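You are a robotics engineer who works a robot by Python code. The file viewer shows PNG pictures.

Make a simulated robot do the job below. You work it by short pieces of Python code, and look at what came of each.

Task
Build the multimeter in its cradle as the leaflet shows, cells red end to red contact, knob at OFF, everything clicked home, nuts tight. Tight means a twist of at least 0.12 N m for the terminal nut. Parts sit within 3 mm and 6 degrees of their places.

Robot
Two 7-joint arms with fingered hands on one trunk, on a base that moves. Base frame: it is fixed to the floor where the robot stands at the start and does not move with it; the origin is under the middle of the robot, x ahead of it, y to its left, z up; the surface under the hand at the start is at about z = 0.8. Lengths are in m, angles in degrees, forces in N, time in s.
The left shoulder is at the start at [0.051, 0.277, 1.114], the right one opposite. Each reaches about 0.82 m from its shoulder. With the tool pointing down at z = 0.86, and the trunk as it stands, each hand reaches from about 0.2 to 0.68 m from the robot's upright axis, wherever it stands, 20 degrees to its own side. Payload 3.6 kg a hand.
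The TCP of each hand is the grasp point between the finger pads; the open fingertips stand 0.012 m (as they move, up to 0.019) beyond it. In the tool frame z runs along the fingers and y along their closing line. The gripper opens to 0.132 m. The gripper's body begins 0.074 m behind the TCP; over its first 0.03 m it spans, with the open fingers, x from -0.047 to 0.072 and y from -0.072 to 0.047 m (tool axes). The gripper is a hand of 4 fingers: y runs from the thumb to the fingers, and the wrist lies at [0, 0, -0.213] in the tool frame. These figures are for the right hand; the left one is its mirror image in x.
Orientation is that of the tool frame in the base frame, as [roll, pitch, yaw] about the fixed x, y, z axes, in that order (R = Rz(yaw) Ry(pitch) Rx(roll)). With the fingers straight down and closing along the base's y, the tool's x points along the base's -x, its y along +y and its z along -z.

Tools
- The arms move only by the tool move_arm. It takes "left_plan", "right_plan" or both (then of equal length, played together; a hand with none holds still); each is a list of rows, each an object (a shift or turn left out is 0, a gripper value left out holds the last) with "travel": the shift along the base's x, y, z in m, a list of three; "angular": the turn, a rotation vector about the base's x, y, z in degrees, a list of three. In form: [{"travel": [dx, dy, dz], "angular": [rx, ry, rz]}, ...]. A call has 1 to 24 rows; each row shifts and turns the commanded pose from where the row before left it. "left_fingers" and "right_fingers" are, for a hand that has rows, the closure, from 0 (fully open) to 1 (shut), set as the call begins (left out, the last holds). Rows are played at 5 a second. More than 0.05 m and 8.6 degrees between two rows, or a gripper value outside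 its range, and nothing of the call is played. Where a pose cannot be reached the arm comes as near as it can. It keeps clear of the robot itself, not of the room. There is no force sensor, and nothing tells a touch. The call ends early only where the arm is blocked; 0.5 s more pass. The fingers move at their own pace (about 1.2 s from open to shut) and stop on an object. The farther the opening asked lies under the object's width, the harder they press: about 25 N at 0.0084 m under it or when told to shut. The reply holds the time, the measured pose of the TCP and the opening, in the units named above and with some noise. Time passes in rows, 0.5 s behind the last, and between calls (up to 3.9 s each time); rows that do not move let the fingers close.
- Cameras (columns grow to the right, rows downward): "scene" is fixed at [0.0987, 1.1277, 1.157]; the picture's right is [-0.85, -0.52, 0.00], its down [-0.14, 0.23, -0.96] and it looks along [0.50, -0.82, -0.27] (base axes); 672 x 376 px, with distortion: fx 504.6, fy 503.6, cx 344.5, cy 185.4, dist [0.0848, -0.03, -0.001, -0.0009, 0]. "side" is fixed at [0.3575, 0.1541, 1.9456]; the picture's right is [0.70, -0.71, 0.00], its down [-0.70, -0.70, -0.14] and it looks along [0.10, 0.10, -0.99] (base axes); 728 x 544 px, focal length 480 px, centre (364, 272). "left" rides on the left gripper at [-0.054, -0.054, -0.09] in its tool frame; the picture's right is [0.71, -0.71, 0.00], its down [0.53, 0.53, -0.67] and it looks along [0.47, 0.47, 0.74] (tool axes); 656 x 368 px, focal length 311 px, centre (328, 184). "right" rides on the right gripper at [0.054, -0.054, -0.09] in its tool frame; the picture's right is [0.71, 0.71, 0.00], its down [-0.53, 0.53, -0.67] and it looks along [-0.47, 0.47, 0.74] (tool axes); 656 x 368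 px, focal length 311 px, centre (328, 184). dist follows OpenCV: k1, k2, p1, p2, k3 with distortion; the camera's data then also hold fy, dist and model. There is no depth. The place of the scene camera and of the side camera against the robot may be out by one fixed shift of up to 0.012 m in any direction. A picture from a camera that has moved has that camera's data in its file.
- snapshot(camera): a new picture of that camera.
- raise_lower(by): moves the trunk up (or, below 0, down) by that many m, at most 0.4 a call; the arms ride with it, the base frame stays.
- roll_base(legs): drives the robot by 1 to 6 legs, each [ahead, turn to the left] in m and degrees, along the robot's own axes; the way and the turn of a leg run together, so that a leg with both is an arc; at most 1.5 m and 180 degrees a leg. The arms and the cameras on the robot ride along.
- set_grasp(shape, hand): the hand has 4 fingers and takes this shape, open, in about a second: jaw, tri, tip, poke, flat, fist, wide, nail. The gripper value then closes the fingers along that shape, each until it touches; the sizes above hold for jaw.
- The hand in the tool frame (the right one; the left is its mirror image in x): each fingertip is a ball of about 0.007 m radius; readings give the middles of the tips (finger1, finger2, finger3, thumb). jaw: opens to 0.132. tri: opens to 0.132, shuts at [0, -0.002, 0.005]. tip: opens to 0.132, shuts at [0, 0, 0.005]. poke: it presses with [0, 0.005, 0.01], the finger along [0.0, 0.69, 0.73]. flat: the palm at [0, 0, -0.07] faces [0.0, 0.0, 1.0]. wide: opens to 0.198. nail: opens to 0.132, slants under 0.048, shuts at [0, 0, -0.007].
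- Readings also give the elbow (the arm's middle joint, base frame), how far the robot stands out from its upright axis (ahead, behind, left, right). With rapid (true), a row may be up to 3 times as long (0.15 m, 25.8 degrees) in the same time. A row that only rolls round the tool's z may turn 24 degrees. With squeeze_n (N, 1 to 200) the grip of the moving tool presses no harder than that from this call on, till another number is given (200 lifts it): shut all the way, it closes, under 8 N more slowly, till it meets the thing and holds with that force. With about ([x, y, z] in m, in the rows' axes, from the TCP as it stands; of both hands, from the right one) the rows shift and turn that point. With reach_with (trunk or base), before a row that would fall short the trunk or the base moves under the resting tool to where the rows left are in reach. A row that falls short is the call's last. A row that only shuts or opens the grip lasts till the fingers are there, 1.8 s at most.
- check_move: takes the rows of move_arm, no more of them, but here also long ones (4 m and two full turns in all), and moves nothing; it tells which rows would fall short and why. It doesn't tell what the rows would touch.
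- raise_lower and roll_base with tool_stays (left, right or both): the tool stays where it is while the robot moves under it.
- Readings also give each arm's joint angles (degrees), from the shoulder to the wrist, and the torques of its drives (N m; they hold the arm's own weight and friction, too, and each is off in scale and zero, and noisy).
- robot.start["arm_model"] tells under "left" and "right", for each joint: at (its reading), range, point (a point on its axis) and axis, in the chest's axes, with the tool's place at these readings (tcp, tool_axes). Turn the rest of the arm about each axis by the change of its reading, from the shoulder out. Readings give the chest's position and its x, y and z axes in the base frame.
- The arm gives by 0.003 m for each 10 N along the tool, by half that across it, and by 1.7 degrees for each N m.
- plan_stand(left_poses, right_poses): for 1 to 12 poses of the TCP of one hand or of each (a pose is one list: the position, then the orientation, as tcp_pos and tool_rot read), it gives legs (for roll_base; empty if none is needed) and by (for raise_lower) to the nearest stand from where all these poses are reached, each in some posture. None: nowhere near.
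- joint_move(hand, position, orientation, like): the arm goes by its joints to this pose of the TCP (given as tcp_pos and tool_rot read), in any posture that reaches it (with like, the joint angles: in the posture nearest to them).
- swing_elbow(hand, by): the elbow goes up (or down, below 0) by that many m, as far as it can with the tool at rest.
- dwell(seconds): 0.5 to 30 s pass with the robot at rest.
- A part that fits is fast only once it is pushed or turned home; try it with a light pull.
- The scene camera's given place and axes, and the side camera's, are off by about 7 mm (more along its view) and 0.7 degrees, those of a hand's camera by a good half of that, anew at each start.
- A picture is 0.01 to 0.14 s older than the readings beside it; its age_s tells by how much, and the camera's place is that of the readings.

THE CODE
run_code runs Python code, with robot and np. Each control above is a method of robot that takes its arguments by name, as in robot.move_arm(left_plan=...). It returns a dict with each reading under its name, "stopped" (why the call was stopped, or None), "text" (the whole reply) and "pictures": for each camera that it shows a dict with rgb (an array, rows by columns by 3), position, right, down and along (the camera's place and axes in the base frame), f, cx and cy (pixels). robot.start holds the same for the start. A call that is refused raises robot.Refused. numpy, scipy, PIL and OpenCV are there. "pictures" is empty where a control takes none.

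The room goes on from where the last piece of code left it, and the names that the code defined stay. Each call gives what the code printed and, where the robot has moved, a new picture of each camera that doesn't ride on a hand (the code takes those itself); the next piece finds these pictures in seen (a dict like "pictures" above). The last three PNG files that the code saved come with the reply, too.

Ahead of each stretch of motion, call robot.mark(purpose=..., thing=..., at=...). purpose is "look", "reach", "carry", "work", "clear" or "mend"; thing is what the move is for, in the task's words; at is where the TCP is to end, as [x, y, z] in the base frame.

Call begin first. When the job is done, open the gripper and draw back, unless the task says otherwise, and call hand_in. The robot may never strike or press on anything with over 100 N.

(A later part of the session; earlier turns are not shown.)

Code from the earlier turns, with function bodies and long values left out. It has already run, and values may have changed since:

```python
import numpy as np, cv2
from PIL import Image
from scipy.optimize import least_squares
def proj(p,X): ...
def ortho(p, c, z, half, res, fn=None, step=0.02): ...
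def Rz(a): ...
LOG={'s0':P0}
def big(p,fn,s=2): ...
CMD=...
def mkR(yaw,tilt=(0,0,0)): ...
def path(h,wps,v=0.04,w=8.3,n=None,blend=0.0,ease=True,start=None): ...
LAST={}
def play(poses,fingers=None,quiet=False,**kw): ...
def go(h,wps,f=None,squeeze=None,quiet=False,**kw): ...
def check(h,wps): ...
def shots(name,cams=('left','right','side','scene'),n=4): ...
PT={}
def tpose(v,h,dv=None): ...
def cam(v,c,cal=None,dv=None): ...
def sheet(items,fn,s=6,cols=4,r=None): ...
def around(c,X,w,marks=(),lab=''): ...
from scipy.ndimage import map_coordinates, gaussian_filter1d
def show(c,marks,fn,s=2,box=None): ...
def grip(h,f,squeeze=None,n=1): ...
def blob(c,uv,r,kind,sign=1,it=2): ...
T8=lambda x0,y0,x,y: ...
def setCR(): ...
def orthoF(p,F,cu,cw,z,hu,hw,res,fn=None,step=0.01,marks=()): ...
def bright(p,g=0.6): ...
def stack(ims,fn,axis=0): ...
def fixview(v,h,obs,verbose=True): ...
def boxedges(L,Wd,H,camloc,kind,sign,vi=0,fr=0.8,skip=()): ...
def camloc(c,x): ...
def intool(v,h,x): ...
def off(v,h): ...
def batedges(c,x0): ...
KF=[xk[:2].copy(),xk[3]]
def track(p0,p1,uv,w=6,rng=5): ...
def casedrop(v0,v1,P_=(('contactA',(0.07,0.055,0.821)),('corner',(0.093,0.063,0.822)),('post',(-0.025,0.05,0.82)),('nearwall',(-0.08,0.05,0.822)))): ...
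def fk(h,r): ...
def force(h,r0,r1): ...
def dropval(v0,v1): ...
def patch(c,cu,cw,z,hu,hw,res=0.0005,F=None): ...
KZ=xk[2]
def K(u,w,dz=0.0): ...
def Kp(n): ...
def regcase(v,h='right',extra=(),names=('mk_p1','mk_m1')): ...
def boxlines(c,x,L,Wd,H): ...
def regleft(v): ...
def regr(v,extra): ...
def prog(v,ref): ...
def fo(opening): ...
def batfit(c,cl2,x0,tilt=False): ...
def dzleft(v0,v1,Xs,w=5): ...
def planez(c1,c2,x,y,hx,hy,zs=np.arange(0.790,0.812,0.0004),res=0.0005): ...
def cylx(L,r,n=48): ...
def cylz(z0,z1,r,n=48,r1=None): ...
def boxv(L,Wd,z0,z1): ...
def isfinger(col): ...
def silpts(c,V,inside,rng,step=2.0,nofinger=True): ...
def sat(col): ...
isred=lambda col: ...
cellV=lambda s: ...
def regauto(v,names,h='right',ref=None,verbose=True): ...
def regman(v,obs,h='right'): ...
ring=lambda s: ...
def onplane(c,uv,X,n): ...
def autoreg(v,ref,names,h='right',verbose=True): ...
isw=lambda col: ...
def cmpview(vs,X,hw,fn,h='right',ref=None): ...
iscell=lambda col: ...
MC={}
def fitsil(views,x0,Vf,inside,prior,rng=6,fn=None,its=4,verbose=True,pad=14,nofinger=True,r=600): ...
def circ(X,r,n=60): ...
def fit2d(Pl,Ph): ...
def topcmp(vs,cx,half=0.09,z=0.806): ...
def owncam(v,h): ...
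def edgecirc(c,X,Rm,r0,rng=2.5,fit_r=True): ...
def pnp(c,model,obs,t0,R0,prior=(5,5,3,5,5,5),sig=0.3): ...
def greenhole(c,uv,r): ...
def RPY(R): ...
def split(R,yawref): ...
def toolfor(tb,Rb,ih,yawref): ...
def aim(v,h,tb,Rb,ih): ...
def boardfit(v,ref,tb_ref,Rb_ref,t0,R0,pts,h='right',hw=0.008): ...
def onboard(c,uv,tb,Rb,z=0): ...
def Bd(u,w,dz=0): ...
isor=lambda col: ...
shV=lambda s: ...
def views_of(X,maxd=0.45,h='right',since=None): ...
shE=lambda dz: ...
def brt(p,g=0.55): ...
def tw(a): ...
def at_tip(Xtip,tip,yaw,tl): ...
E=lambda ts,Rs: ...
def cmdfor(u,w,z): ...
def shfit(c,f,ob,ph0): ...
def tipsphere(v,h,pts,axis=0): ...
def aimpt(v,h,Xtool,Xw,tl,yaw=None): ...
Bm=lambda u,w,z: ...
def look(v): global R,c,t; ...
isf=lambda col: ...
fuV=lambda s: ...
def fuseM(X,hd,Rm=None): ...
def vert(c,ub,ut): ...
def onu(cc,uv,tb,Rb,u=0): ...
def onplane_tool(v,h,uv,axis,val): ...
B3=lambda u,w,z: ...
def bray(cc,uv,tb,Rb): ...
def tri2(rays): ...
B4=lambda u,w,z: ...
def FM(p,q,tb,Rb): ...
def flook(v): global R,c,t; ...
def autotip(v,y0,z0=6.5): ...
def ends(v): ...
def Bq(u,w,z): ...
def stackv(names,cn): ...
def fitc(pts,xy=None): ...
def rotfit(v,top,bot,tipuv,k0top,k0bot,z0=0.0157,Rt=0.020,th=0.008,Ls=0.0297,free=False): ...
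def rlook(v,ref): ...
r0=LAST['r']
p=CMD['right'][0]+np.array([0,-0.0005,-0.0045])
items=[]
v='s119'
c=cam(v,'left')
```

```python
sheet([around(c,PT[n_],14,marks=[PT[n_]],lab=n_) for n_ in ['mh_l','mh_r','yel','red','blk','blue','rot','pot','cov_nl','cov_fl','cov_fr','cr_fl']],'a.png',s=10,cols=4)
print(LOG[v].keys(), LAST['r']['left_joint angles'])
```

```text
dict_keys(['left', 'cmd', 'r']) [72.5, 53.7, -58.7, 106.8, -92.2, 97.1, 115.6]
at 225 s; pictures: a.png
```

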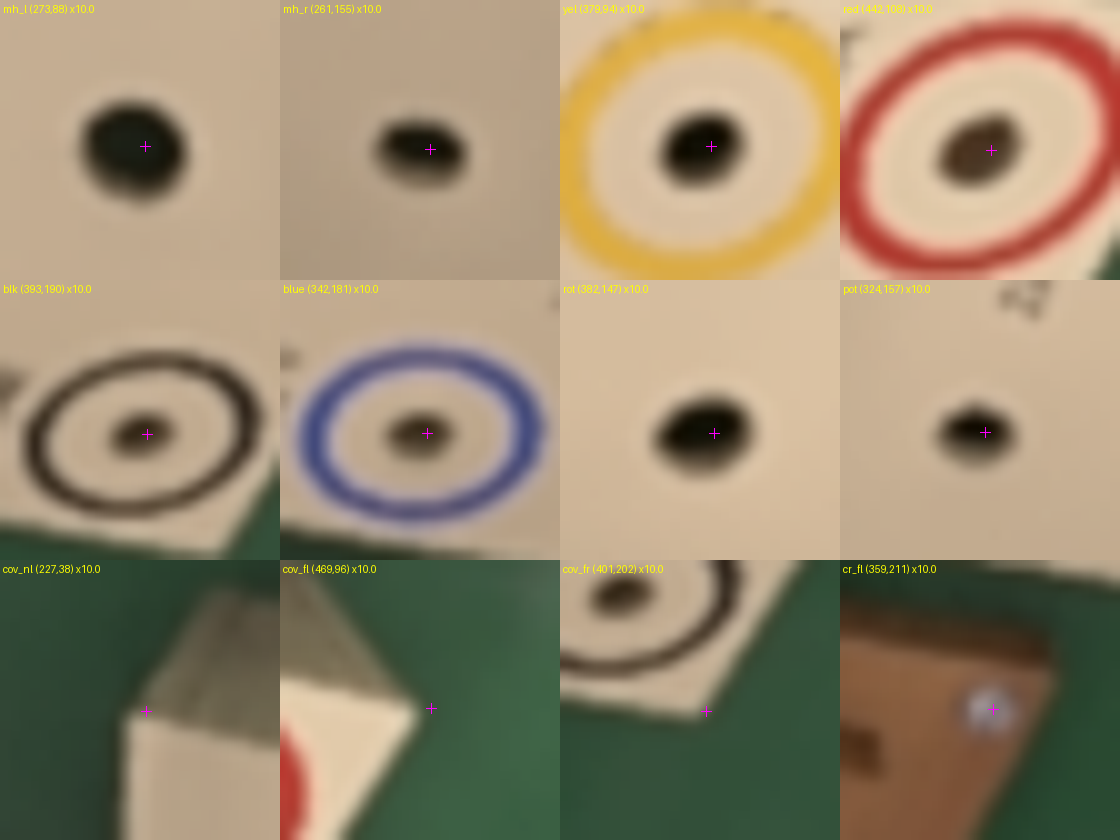

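```python
CV={'blue':(-25,50),'yel':(-25,-50),'blk':(-80,50),'red':(-80,-50)}
A_=np.array([CV[k] for k in CV])/1000; B_=np.array([PT[k][:2] for k in CV])
def f(x):
    Rr_=Rz(x[2])[:2,:2]; return ((A_@Rr_.T+x[:2])-B_).ravel()*1000
r_=least_squares(f,[0.489,0.424,186.3]); print(r_.x,np.round(r_.fun,2))
CVF=r_.x
for k in ['rot','pot','mh_l','mh_r','cov_nl','cov_fl','cov_fr']:
    print(k,np.round(Rz(CVF[2])[:2,:2].T@(PT[k][:2]-CVF[:2])*1000,1))
for k,uv in {'mh_l':((80,150),(188,150)),'yel':((659,150),(745,150)),'rot':((653,435),(754,435)),'pot':((935,435),(1017,435))}.items():
    print(k,(uv[1][0]-uv[0][0])/10*((PT[k]-c['position'])@c['along'])/c['f']*1000)
gl=np.array([CVF[0],CVF[1],0.856])
wl=[(np.array([gl[0],gl[1],0.88]),360+CVF[2]-180),(gl,360+CVF[2]-180),(gl-[0,0,0.027],360+CVF[2]-180)]
print(check('left',wl))
print(KF,KZ)
for vn in ['s5','s6','s7','s8','s9']:
    print(vn,LOG[vn]['cmd']['left'][0] if isinstance(LOG[vn]['cmd'],dict) else LOG[vn]['cmd'], off(vn,'left'))
```

```text
[  0.489    0.4236 186.1904] [-0.   -0.04  0.04  0.04  0.    0.03 -0.04 -0.03]
rot [-48.1  -0.1]
pot [ 0.8 23.9]
mh_l [ 57.8 -35.1]
mh_r [57.8 35.1]
cov_nl [ 94.8 -64.6]
cov_fl [-95.1 -65.3]
cov_fr [-95.4  64.7]
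mh_l 8.4251164910395
yel 6.809293094181938
rot 9.175526997822056
pot 7.653834913948213
every row is in reach
[array([0.4617, 0.2283]), np.float64(6.149240650424323)] 0.8226181070239953
s5 [0.4462 0.6346 0.834 ] [-0.001  -0.0002  0.0011]
s6 [0.4464 0.6327 0.8146] [-0.0005 -0.001   0.001 ]
s7 [0.4464 0.6327 0.84  ] [-0.0004 -0.001   0.0021]
s8 [0.4617 0.2294 0.862 ] [-0.0003 -0.0008  0.0017]
s9 [0.4621 0.2304 0.8234] [ 0.0005 -0.0009  0.0034]
at 225 s; pictures: scene, side
```

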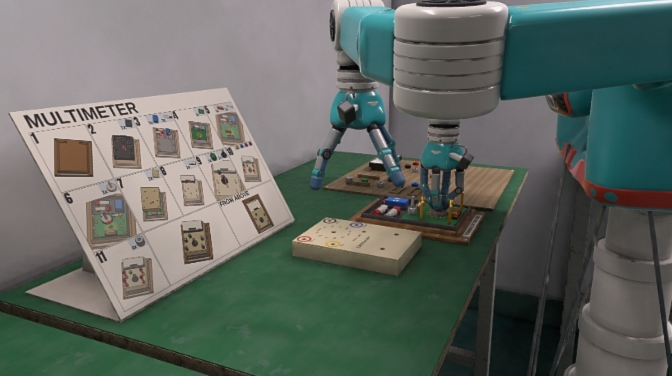

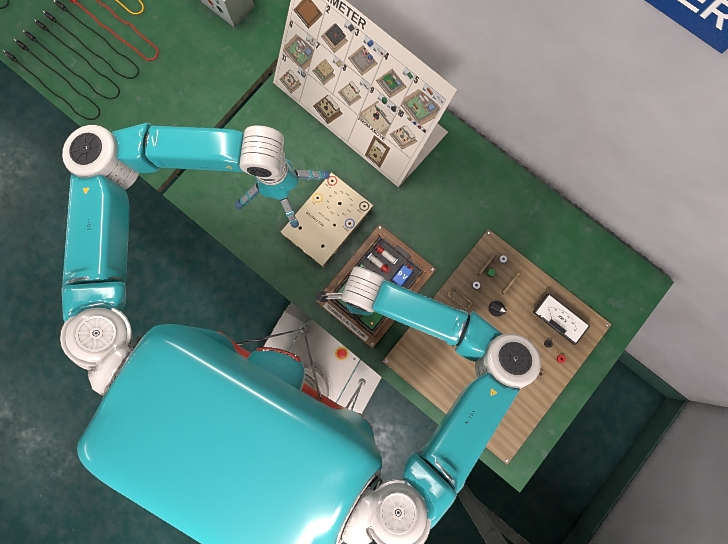

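```python
p=CMD['right'][0]+np.array([0,0,0.0055])
robot.mark(purpose='clear',thing='rotor',at=[float(p[0]),float(p[1]),0.915])
go('right',[(p,93)],n=2,quiet=True)
MCc=np.mean([MC[k][:2] for k in MC],0) if isinstance(MC,dict) else np.mean(np.array(MC)[:,:2],0)
print(MC,MCc)
yl=360+CVF[2]-180
pr=path('right',[(p+[0,0,0.0005],93)],n=2)
pr+=path('right',[(p+[0,0,0.065],93),(np.array([0.47,0.16,0.925]),93.5),(np.array([MCc[0]-0.01,MCc[1]+0.012,0.915]),95.5)],v=0.045,blend=0.02,start=[p+[0,0,0.0005],mkR(93),93])
hl=np.array([CVF[0]+0.0004,CVF[1]+0.0008,0.847])
pl=path('left',[(hl+[-0.004,0.008,0.035],yl),(hl,yl)],n=len(pr),blend=0.02)
print(len(pr),len(pl)); print([np.round(x[0],3) for x in pr[:6]])
```

```text
{'nl': array([ 0.6753, -0.0748,  0.8277]), 'nr': array([ 0.688 , -0.1933,  0.8287]), 'fl': array([ 0.7329, -0.0701,  0.8287]), 'fr': array([ 0.746 , -0.1877,  0.8286])} [ 0.7105 -0.1315]
15 15
[array([0.416, 0.223, 0.846]), array([0.416, 0.223, 0.846]), array([0.416, 0.223, 0.866]), array([0.42 , 0.218, 0.908]), array([0.448, 0.186, 0.919]), array([0.476, 0.153, 0.924])]
at 226 s; pictures: scene, side
```

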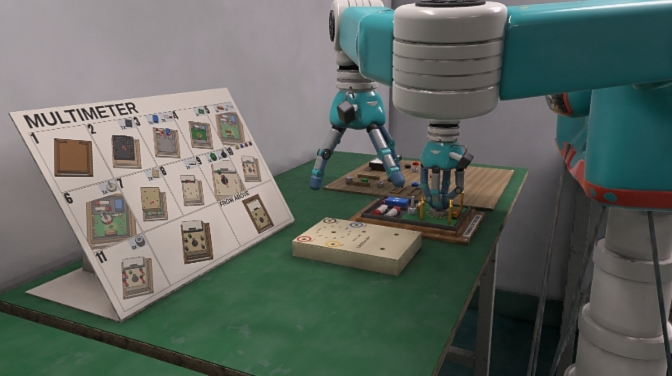

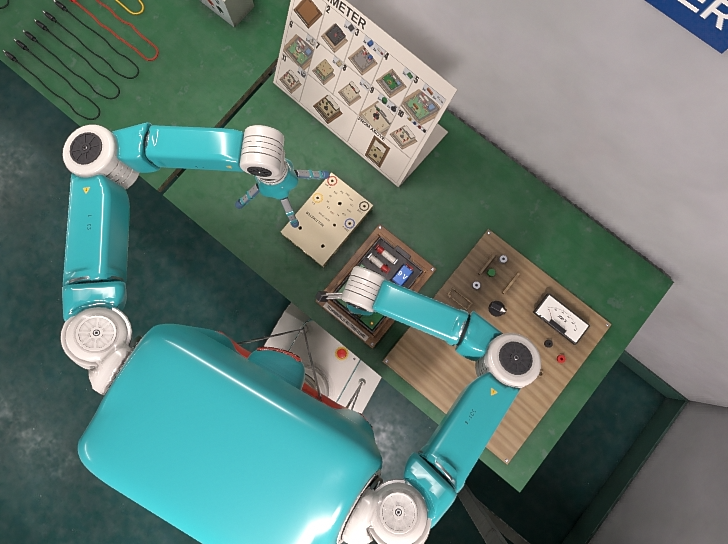

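```python
pr=[pr[0]]+pr
pl=path('left',[(hl+[-0.004,0.008,0.035],yl),(hl,yl)],n=len(pr),blend=0.02)
robot.mark(purpose='reach',thing='front cover (left hand); right hand draws back toward the meter',at=hl.tolist())
play({'right':pr,'left':pl},{'right':fo(0.028),'left':0.0})
shots('s120')
big(cam('s120','left'),'a.png',2)
big(cam('s120','right'),'b.png',2)
ortho(cam('s120','side'),(0.46,0.228),0.82,0.13,0.0003,'c.png')
```

```text
t 229.4 right cmd [ 0.7005 -0.1195  0.915 ] 95.5 read-cmd mm [-0.  -1.2 -1.8] rot [-179.7, 0.3, 95.5] open 0.0283 q [65.8, 71.6, -64.7, 77.4, 90.9, -84.8, 30.1]
t 229.4 left cmd [0.4894 0.4244 0.847 ] 366.2 read-cmd mm [-0.2 -0.5  1.2] rot [-179.8, 0.2, 6.0] open 0.1312 q [68.1, 35.4, -66.9, 92.8, -105.7, 89.7, 148.2]
at 229 s; pictures: scene, side, a.png, b.png, c.png
```

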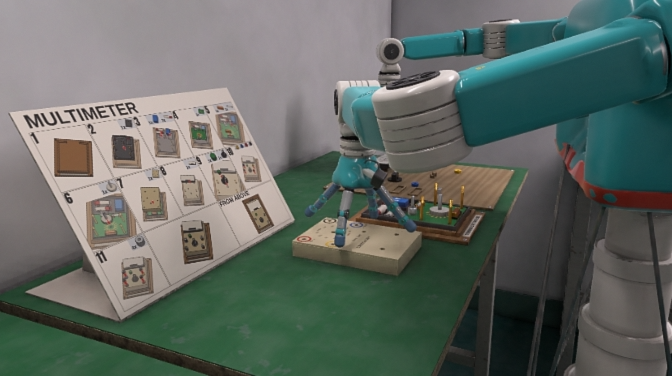

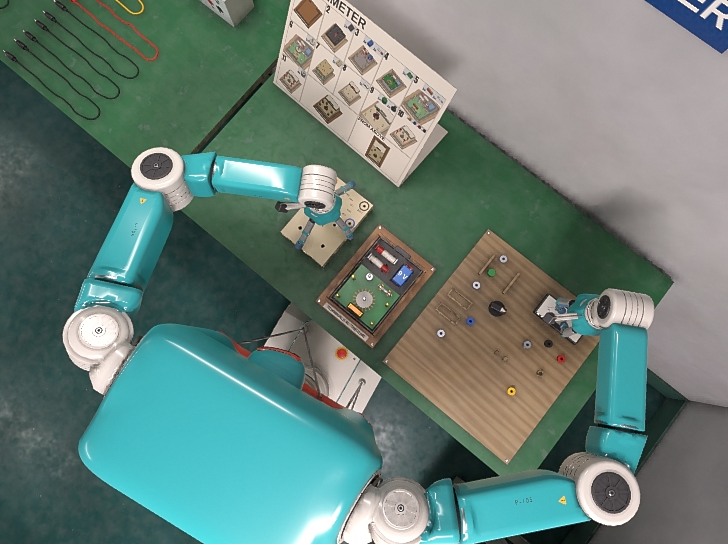

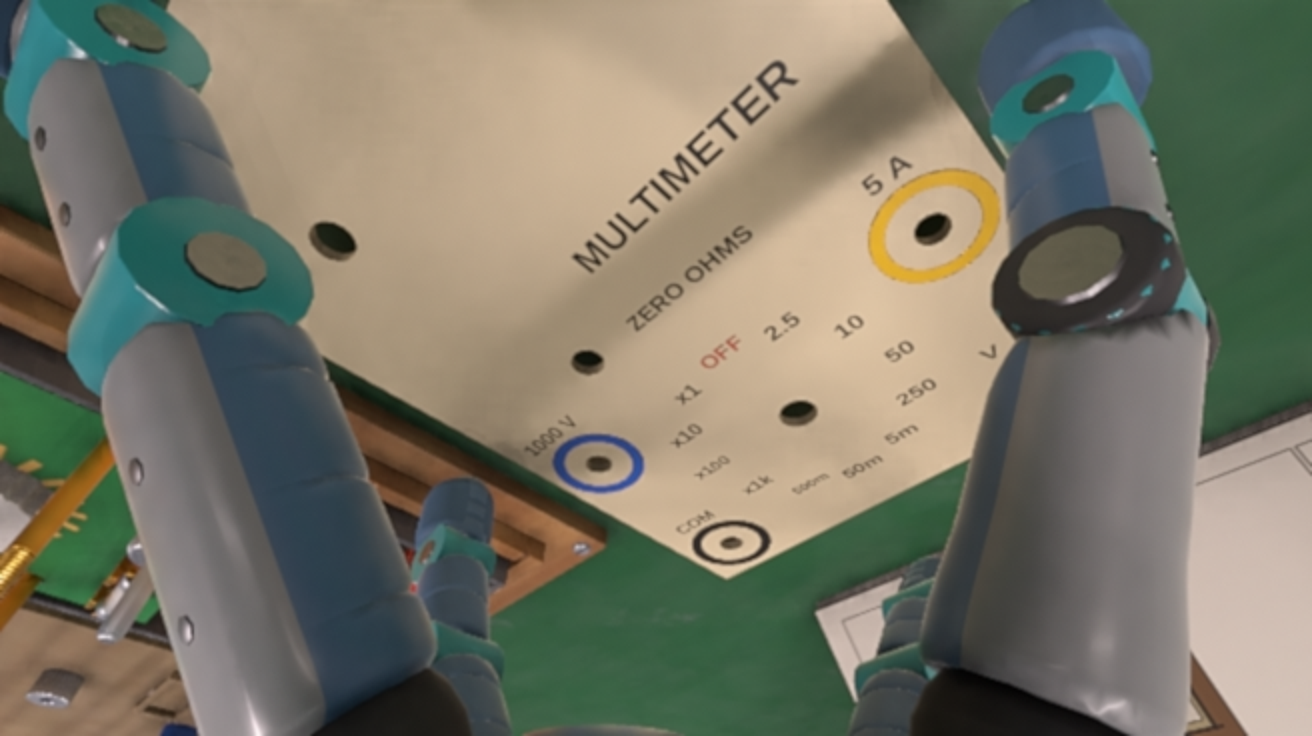

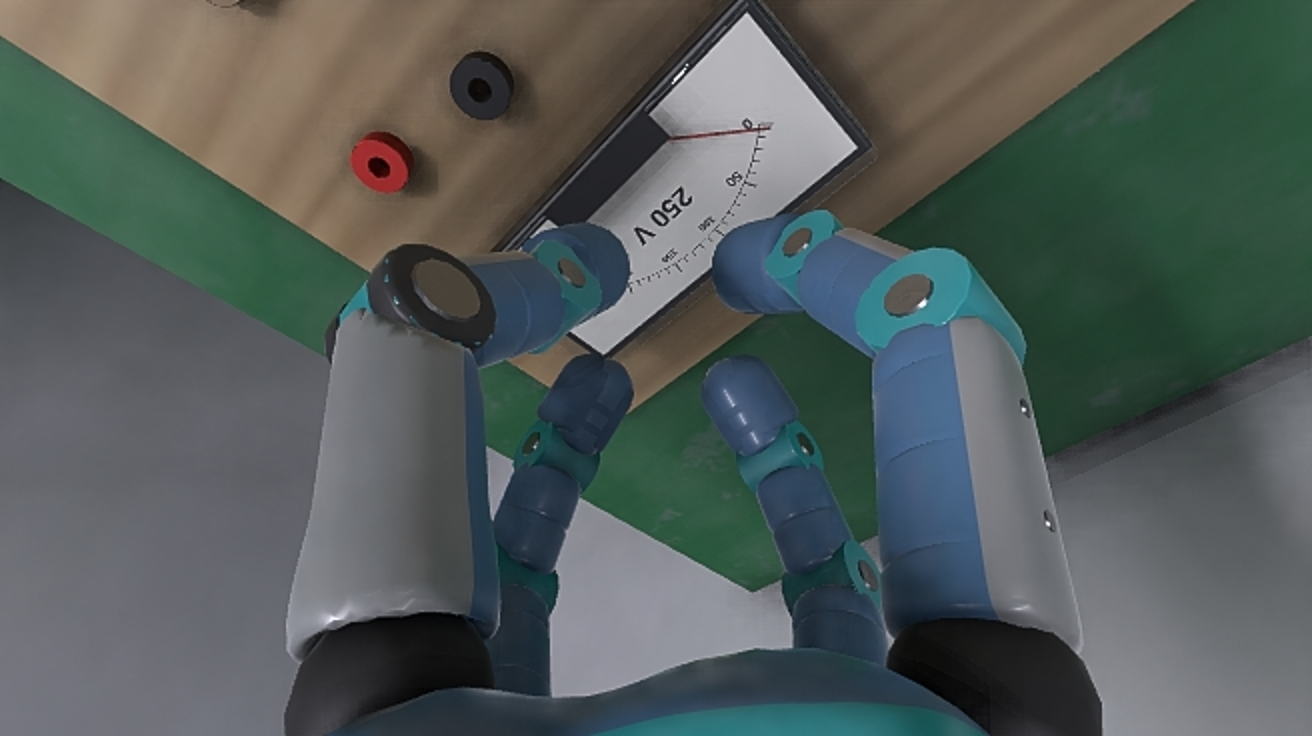

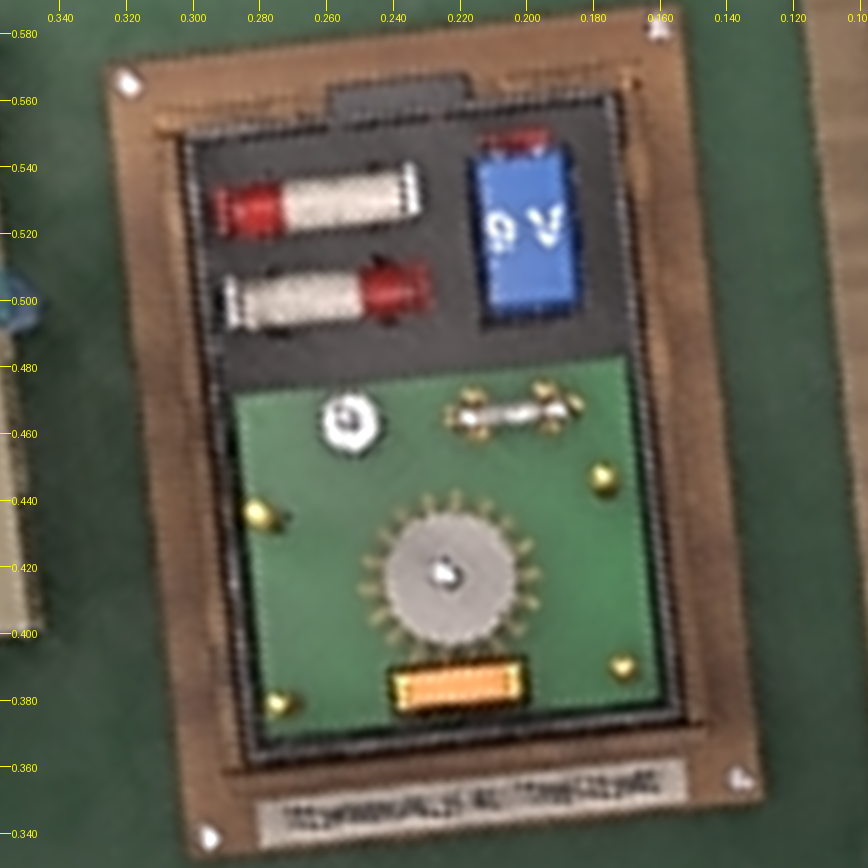

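```python
v='s120'
c=cam(v,'left')
CVM={'blue':(-25,50),'yel':(-25,-50),'blk':(-80,50),'red':(-80,-50),'rot':(-48,0),'pot':(1,24),'mh_l':(58,-35),'mh_r':(58,35)}
CVM={k:np.array([a[0],a[1],0])/1000 for k,a in CVM.items()}
def holec(c,X,Rb,r0=0.006,ring=False):
    # centre of a dark hole (or coloured ring) in a rectified patch of the cover plane
    res=0.0001; n=int(2*r0/res)
    gx,gy=np.meshgrid(np.linspace(-r0,r0,n),np.linspace(-r0,r0,n))
    Pw=X+gx[...,None]*Rb[:,0]+gy[...,None]*Rb[:,1]
    uv=np.array([proj(c,Pw.reshape(-1,3))]).reshape(n,n,2)
    im=np.stack([map_coordinates(c['rgb'][...,k].astype(float),[uv[...,1],uv[...,0]],order=1) for k in range(3)],-1)
    return im,gx,gy
im,gx,gy=holec(c,PT['yel'],Rz(CVF[2]),0.017)
Image.fromarray(np.hstack([holec(c,PT[k],Rz(CVF[2]),0.017)[0] for k in ['yel','blue','blk','rot','pot','mh_r']]).astype(np.uint8)).save('a.png')
```

```text
at 229 s; pictures: none, as the robot has not moved
```

```python
import os
A_=np.hstack([holec(c,PT[k],Rz(CVF[2]),0.017)[0] for k in ['yel','blue','blk']]); B_=np.hstack([holec(c,PT[k],Rz(CVF[2]),0.017)[0] for k in ['rot','pot','mh_r']])
Image.fromarray(np.vstack([A_,B_]).astype(np.uint8)).save('rect1.png'); print(os.getcwd(),A_.shape)
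```

```text
/workdir/runs/start0 (340, 1020, 3)
at 229 s; pictures: rect1.png
```

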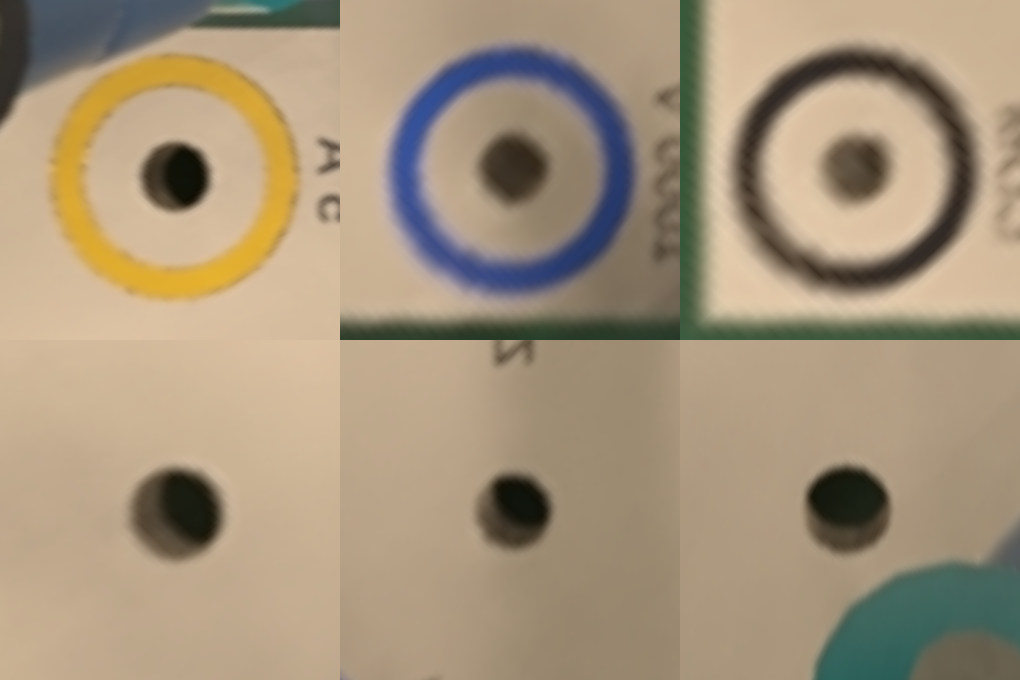

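```python
def samp(c,Pw):
    uv=proj(c,Pw.reshape(-1,3)); 
    im=c['rgb'].astype(float)
    ok=(uv[:,0]>1)&(uv[:,0]<im.shape[1]-2)&(uv[:,1]>1)&(uv[:,1]<im.shape[0]-2)
    val=np.stack([map_coordinates(im[...,k],[uv[:,1],uv[:,0]],order=1,mode='nearest') for k in range(3)],-1)
    return val.reshape(Pw.shape),ok.reshape(Pw.shape[:-1])
def circfit(c,X,Rb,rad,sign=+1,win=0.0018,ch=2,nang=48,it=3,minn=14):
    # edge of circle radius rad round X in plane Rb; sign=+1: brighter outside
    X=X.copy()
    for _ in range(it):
        a=np.linspace(0,2*np.pi,nang,endpoint=False); rr=np.linspace(rad-win,rad+win,37)
        D=np.cos(a)[:,None]*Rb[:,0]+np.sin(a)[:,None]*Rb[:,1]
        Pw=X+rr[None,:,None]*D[:,None,:]
        val,ok=samp(c,Pw); g=val[...,ch] if ch is not None else val.mean(-1)
        g=gaussian_filter1d(g,1.5,axis=1); d=sign*np.gradient(g,axis=1)
        k=d[:,2:-2].argmax(1)+2; s=d[np.arange(nang),k]
        w=np.clip(d,0,None)*(np.abs(np.arange(37)[None]-k[:,None])<=5); re=(w*rr).sum(1)/np.maximum(w.sum(1),1e-9)
        good=ok.all(1)&(s>0.25*np.percentile(s,75))&(s>0.8)
        if good.sum()<minn: return None
        A=np.c_[np.cos(a),np.sin(a),np.ones(nang)][good]; y=re[good]
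        r_=least_squares(lambda x:(A@x-y)*1000,[0,0,rad],loss='cauchy',f_scale=0.15,x_scale=1e-3)
        X=X+r_.x[0]*Rb[:,0]+r_.x[1]*Rb[:,1]; win=max(win*0.8,0.001)
    return X,r_.x[2],float(np.median(np.abs(r_.fun))),int(good.sum())
def coverfit(c,t0,R0,names,prior=(5,5,5,3,3,3),verbose=True,it=2):
    t,Rb=t0,R0
    for k_ in range(it):
        obs={}
        for n_ in names:
            X=t+Rb@CVM[n_]
            if n_ in ('blue','yel','blk','red'):
                ch={'blue':0,'yel':2,'blk':1,'red':1}[n_]
                o1=circfit(c,X,Rb,0.0123,+1,ch=ch,win=0.0025 if k_==0 else 0.0012); o2=circfit(c,X,Rb,0.0093,-1,ch=ch,win=0.0025 if k_==0 else 0.0012)
                os_=[o for o in (o1,o2) if o]
                if not os_: continue
                Xc=np.mean([o[0] for o in os_],0); info=[(round(o[1]*2000,1),round(o[2],2),o[3]) for o in os_]
            else:
                o=circfit(c,X,Rb,{'rot':0.0046,'pot':0.0037}.get(n_,0.00425),+1,ch=None,win=0.002 if k_==0 else 0.001)
                if not o: continue
                Xc=o[0]; info=(round(o[1]*2000,1),round(o[2],2),o[3])
            obs[n_]=proj(c,Xc)
            if verbose and k_==it-1: print(' ',n_,info)
        t,Rb=pnp(c,{k:CVM[k] for k in obs},obs,t0,R0,prior=prior)
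    return t,Rb
CV0=(np.array([CVF[0],CVF[1],0.8265]),Rz(CVF[2]))
tb,Rb=coverfit(c,*CV0,['yel','blue','blk','rot','pot','mh_r'],prior=(5,5,5,0.4,0.4,2))
t,R=tpose(v,'left')
print(tb,RPY(Rb)); print('cover in tool',R.T@(tb-t)*1000, RPY(R.T@Rb@np.diag([1,-1,-1.])))
print('off',off(v,'left'))
```

```text
pnp d [ 0.47 -0.82 -1.04 -0.14 -0.12  0.07] sd [0.11 0.1  0.14 0.22 0.15 0.13] res [-0.   0.1  0.1 -0.   0.  -0.   0.  -0.   0.  -0.  -0.1 -0. ]
  yel [(np.float64(25.1), 0.07, 48), (np.float64(18.4), 0.05, 48)]
  blue [(np.float64(24.7), 0.09, 48), (np.float64(18.7), 0.08, 48)]
  blk [(np.float64(24.4), 0.11, 48), (np.float64(19.0), 0.12, 48)]
  rot (np.float64(9.1), 0.06, 48)
  pot (np.float64(7.4), 0.05, 48)
  mh_r (np.float64(8.7), 0.07, 48)
pnp d [ 0.47 -0.81 -1.03 -0.13 -0.11  0.06] sd [0.11 0.1  0.14 0.22 0.15 0.13] res [-0.   0.1  0.1 -0.   0.   0.   0.  -0.1 -0.  -0.  -0.  -0. ]
[0.4895 0.4228 0.8255] [   0.14    0.09 -173.75]
cover in tool [ 0.0333  1.2466 21.8488] [  0.37  -0.31 179.71]
off [-0.     -0.0005  0.0003]
at 229 s; pictures: none, as the robot has not moved
```

```python
p=CMD['left'][0].copy()
d=R@np.array([0,0.0012,0]); 
g1=p+[d[0],d[1],-0.004]; g2=p+[d[0],d[1],-0.0195]
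robot.mark(purpose='reach',thing='front cover',at=g2.tolist())
go('left',[(g1,yl),(g2,yl)],n=4)
def clook(v,t0,R0,names=('yel','blue','blk','rot','pot','mh_r'),cams=('left','scene'),prior=(5,5,5,2,2,2)):
    shots(v,cams); c=cam(v,'left')
    tb,Rb=coverfit(c,t0,R0,list(names),prior=prior,verbose=False)
    t,R=tpose(v,'left')
    ih=(R.T@(tb-t),R.T@Rb)
    print('cover',np.round(tb,4),RPY(Rb),'in tool',np.round(ih[0]*1000,2),RPY(ih[1]@np.diag([1,-1,-1.])))
    big(c,'a.png',2)
    return (tb,Rb),ih
CVp,IHc=clook('s121',tb,Rb)
print(LAST['r']['left_fingertips'])
```

```text
t 230.5 left cmd [0.4895 0.4232 0.8275] 366.2 read-cmd mm [-0.   0.1  1.9] rot [-179.8, 0.2, 5.9] open 0.1312 q [66.7, 34.4, -68.0, 91.3, -107.4, 87.9, 147.7]
pnp d [-1.1   0.64  0.96  0.11  0.07  0.03] sd [0.13 0.12 0.12 0.22 0.14 0.15] res [ 0.3 -0.2 -0.3 -0.  -0.1  0.  -0.   0.  -0.4 -0.1  0.3  0.3]
pnp d [-1.02  0.65  0.89  0.08  0.06  0.02] sd [0.12 0.11 0.11 0.22 0.14 0.15] res [ 0.2 -0.1 -0.2 -0.  -0.1  0.   0.   0.  -0.3 -0.1  0.3  0.2]
cover [0.4884 0.4235 0.8264] [   0.05    0.05 -173.73] in tool [-0.48 -0.66  2.57] [  0.33  -0.34 179.68]
[[-0.0952, 0.0002, -0.0091], [-0.0007, 0.0719, 0.0044], [0.0948, 0.0, -0.0082], [0.0, -0.0722, 0.0047]]
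at 231 s; pictures: scene, side, a.png
```

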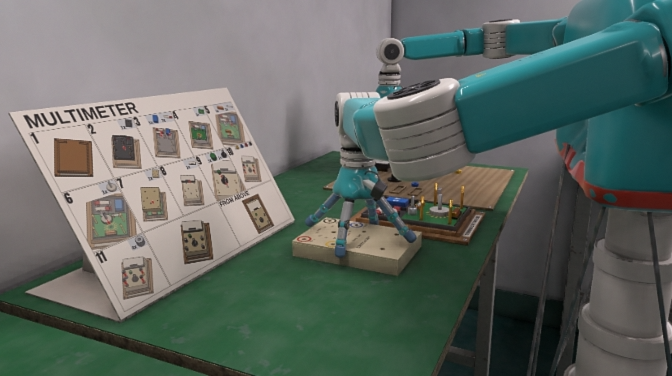

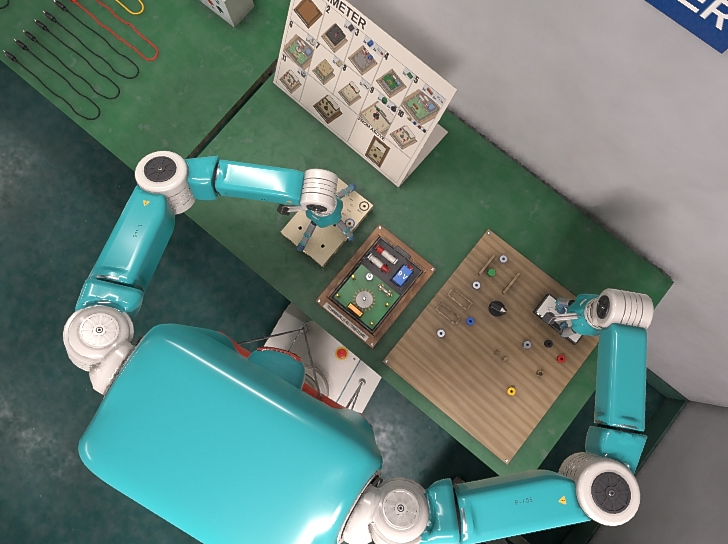

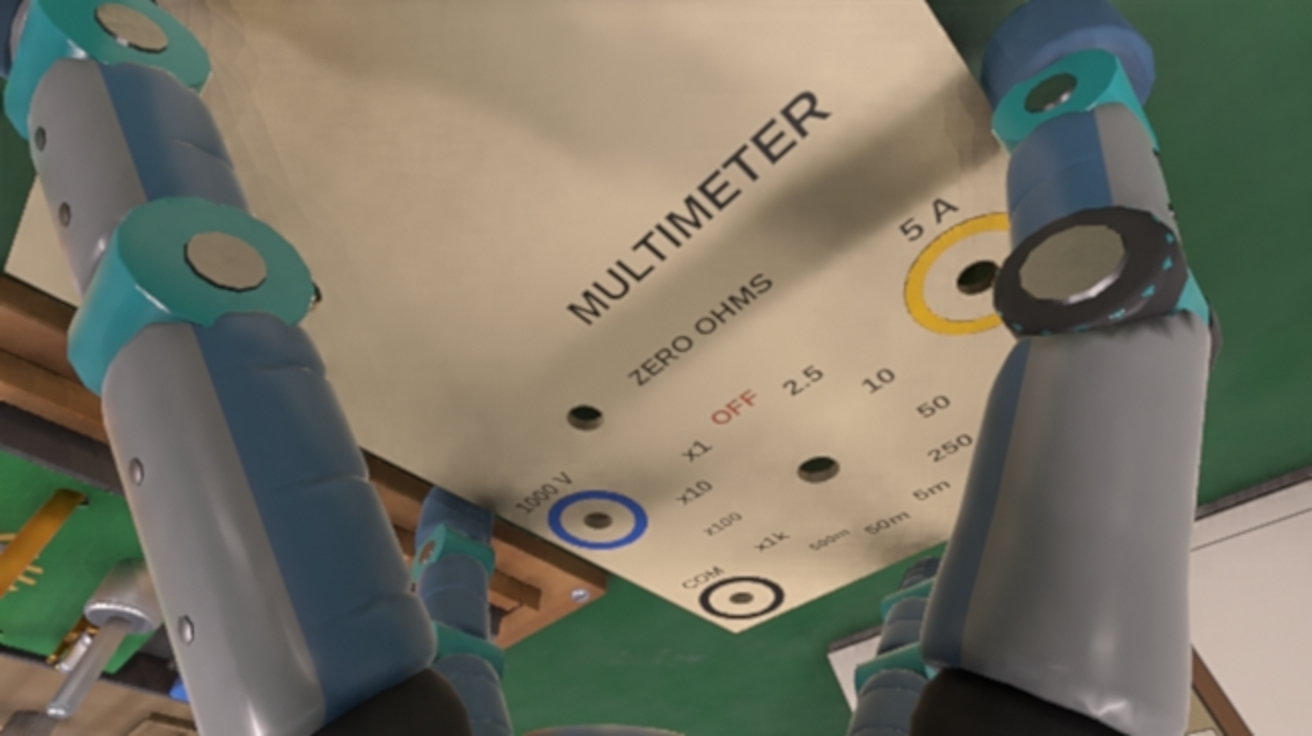

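```python
g3=g2+[0,0,-0.0015]
go('left',[(g3,yl)],n=1,quiet=True)
grip('left',1.0,20)
CVp,IHc=clook('s122',*CVp,names=('yel','blue','blk','rot','pot'))
print(LAST['r']['left_fingertips'])
```

```text
t 232.3 left cmd [0.4895 0.4232 0.826 ] 366.2 read-cmd mm [-0.4 -0.5  1.9] rot [-179.6, 0.2, 6.0] open 0.1274 q [66.8, 34.3, -68.1, 91.2, -107.6, 87.9, 147.7]
tips [[-0.0908, -0.0003, -0.0037], [-0.0005, 0.0675, 0.0061], [0.0911, -0.0005, -0.0051], [-0.0003, -0.0699, 0.006]]
pnp d [ 0.05  0.28 -0.91 -0.03  0.02  0.04] sd [0.16 0.11 0.19 0.21 0.18 0.14] res [-0.  -0.  -0.   0.   0.  -0.  -0.   0.1  0.  -0. ]
pnp d [ 0.04  0.28 -0.88 -0.01  0.04  0.06] sd [0.16 0.11 0.19 0.21 0.18 0.14] res [-0.  -0.   0.   0.  -0.  -0.   0.   0.1  0.  -0. ]
cover [0.4885 0.4237 0.8255] [   0.06    0.   -173.68] in tool [-0.87 -0.93  2.36] [  0.49  -0.21 179.65]
[[-0.0908, -0.0003, -0.0037], [-0.0005, 0.0675, 0.0061], [0.0911, -0.0005, -0.0051], [-0.0003, -0.0699, 0.006]]
at 232 s; pictures: scene, side, a.png
```

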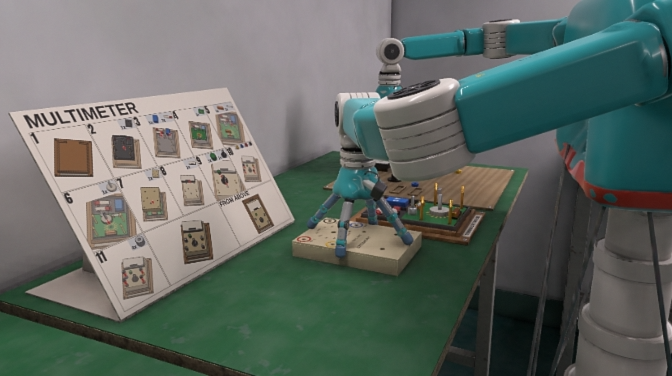

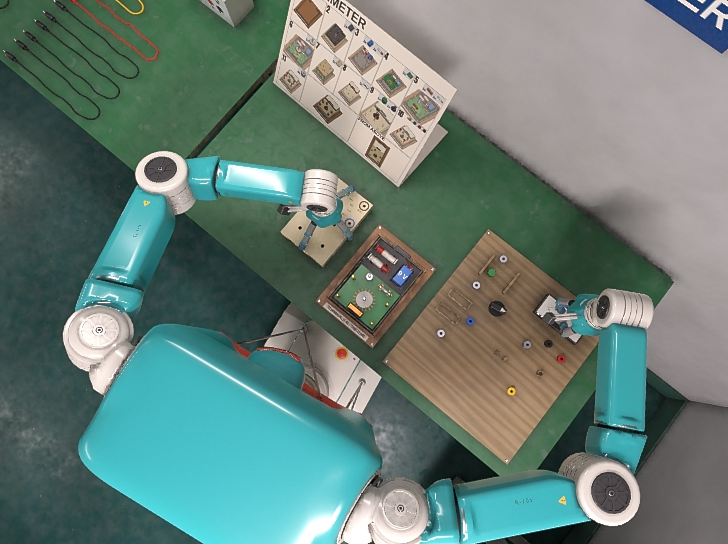

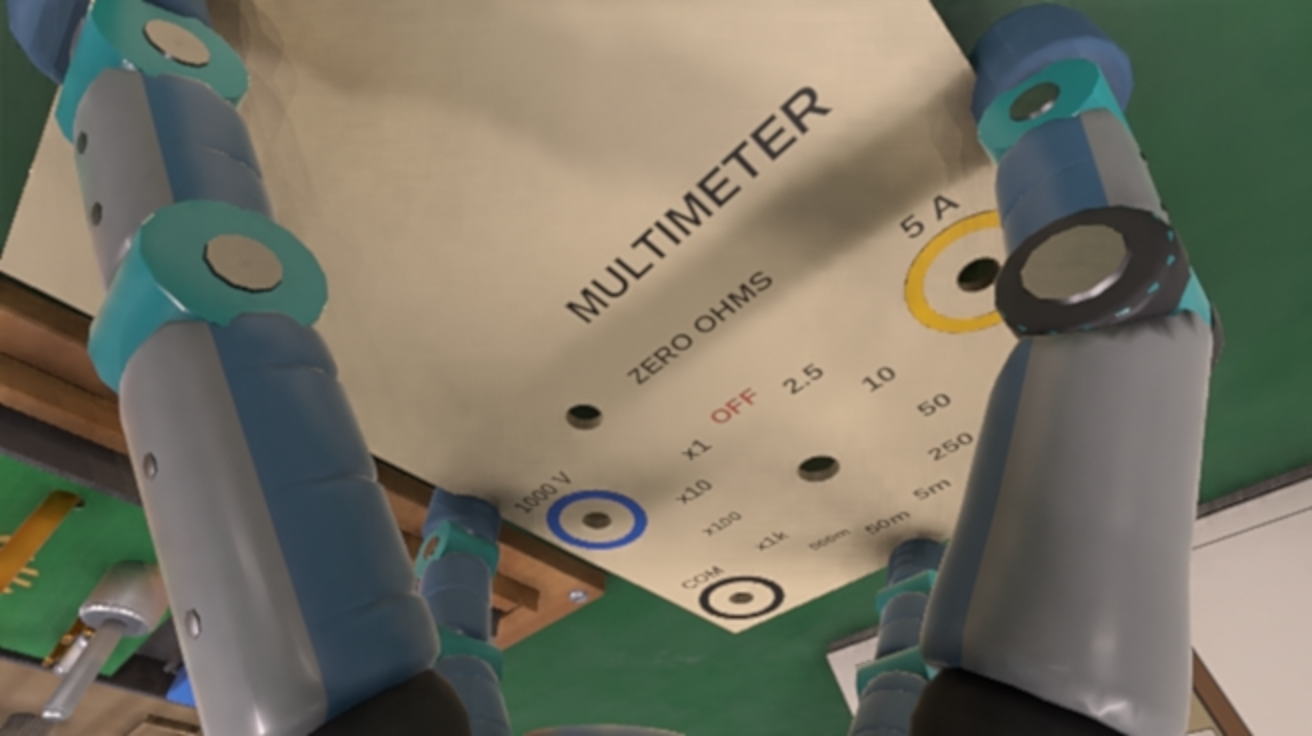

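```python
robot.mark(purpose='carry',thing='front cover',at=[float(KF[0][0]),float(KF[0][1]),0.853])
g4=g3+[0,0,0.02]
go('left',[(g4,yl)],n=3)
CVp,IHc=clook('s123',CVp[0]+[0,0,0.019],CVp[1],names=('yel','blue','blk','rot','pot'))
print(LAST['r']['left_fingertips'])
sheet([around(cam('s123','scene'),CVp[0],80)],'b.png',s=6,cols=1)
```

```text
t 233.9 left cmd [0.4895 0.4232 0.846 ] 366.2 read-cmd mm [0.1 1.3 2.2] rot [-179.8, 0.4, 6.0] open 0.1274 q [68.1, 35.2, -66.9, 92.5, -105.8, 89.6, 148.2]
pnp d [ 0.39  0.71 -0.23 -0.63 -0.23 -0.08] sd [0.16 0.11 0.19 0.21 0.18 0.15] res [-0.  -0.  -0.1 -0.  -0.  -0.   0.1  0.1  0.   0. ]
pnp d [ 0.41  0.67 -0.28 -0.62 -0.25 -0.05] sd [0.16 0.11 0.19 0.21 0.18 0.15] res [-0.  -0.  -0.  -0.  -0.  -0.   0.1  0.1  0.   0. ]
cover [0.4889 0.4244 0.8442] [   0.7     0.19 -173.72] in tool [-0.74 -0.82  3.37] [  0.96  -0.53 179.69]
[[-0.0878, 0.0004, -0.0032], [-0.0005, 0.0675, 0.0061], [0.0889, -0.0006, -0.0041], [-0.0003, -0.0699, 0.006]]
at 234 s; pictures: scene, side, a.png, b.png
```

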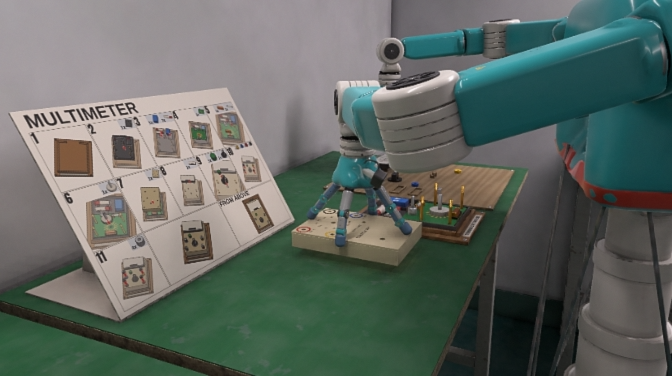

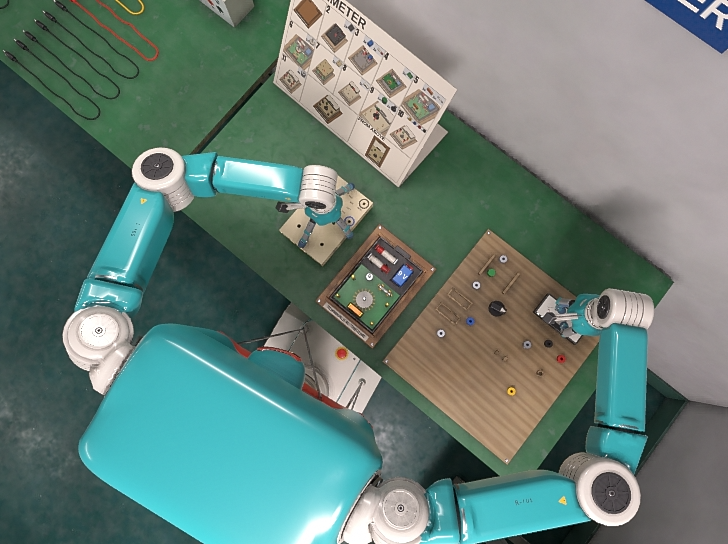

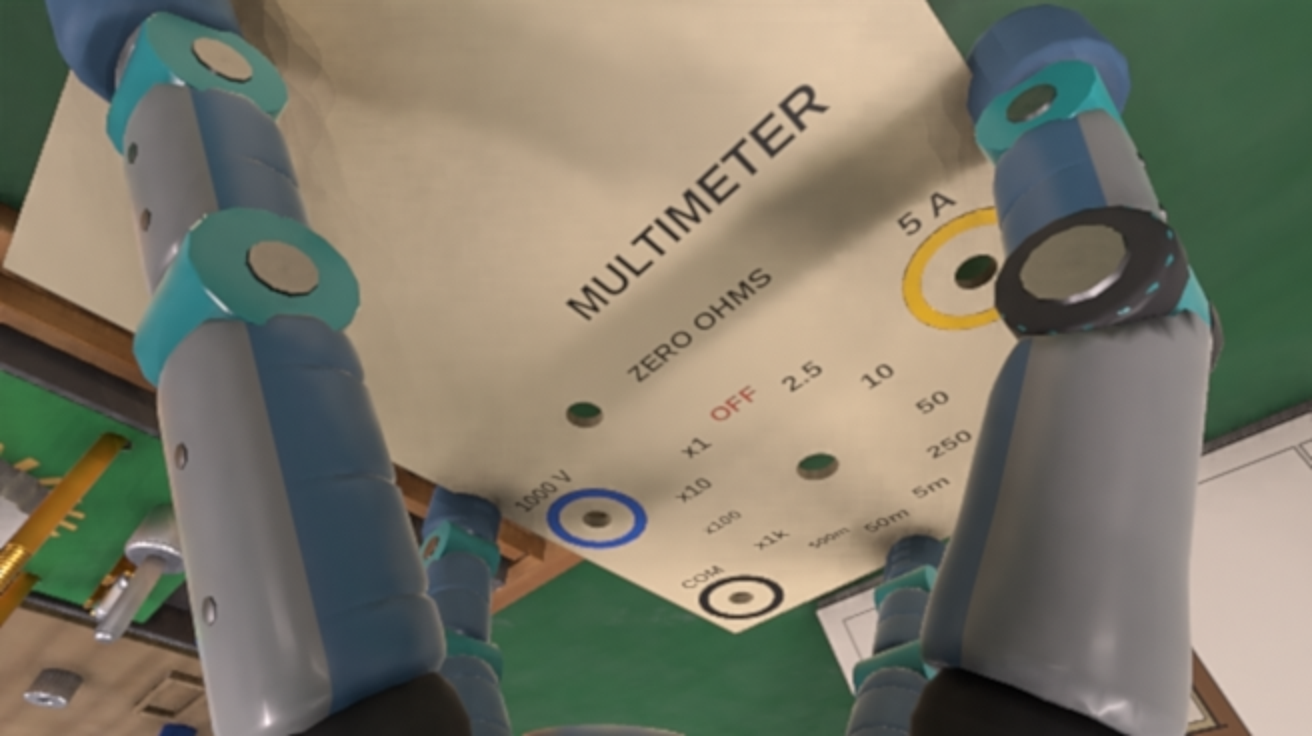

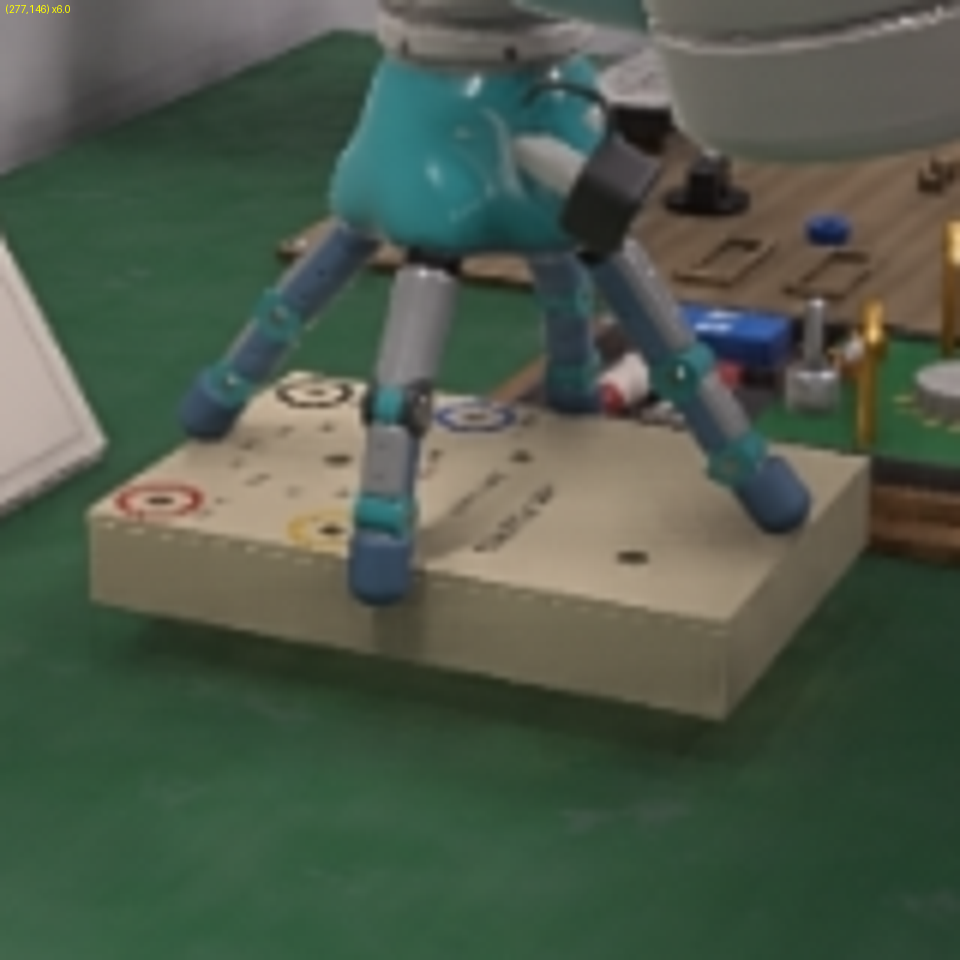

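```python
CVp,IHc=clook('s124',CVp[0],CVp[1],names=('yel','blue','blk','rot','pot'))
print(LOG['s124']['left'].keys())
r_=robot.snapshot(camera='left'); print(r_.get('t'), r_.get('left_fingertips'), r_['text'][:600])
```

```text
pnp d [ 0.02 -0.01 -0.02 -0.02  0.   -0.01] sd [0.16 0.11 0.19 0.21 0.18 0.15] res [-0.  -0.  -0.  -0.1 -0.  -0.   0.1  0.1  0.   0. ]
pnp d [ 0.01  0.02  0.   -0.02  0.01 -0.02] sd [0.16 0.11 0.19 0.21 0.18 0.15] res [-0.  -0.  -0.  -0.  -0.  -0.   0.1  0.1  0.   0. ]
cover [0.4889 0.4244 0.8442] [   0.72    0.17 -173.74] in tool [-0.73 -0.83  3.37] [  0.98  -0.52 179.72]
dict_keys(['position', 'right', 'down', 'along', 'f', 'cx', 'cy', 'age_s', 'rgb'])
None None taken
at 234 s; pictures: a.png
```

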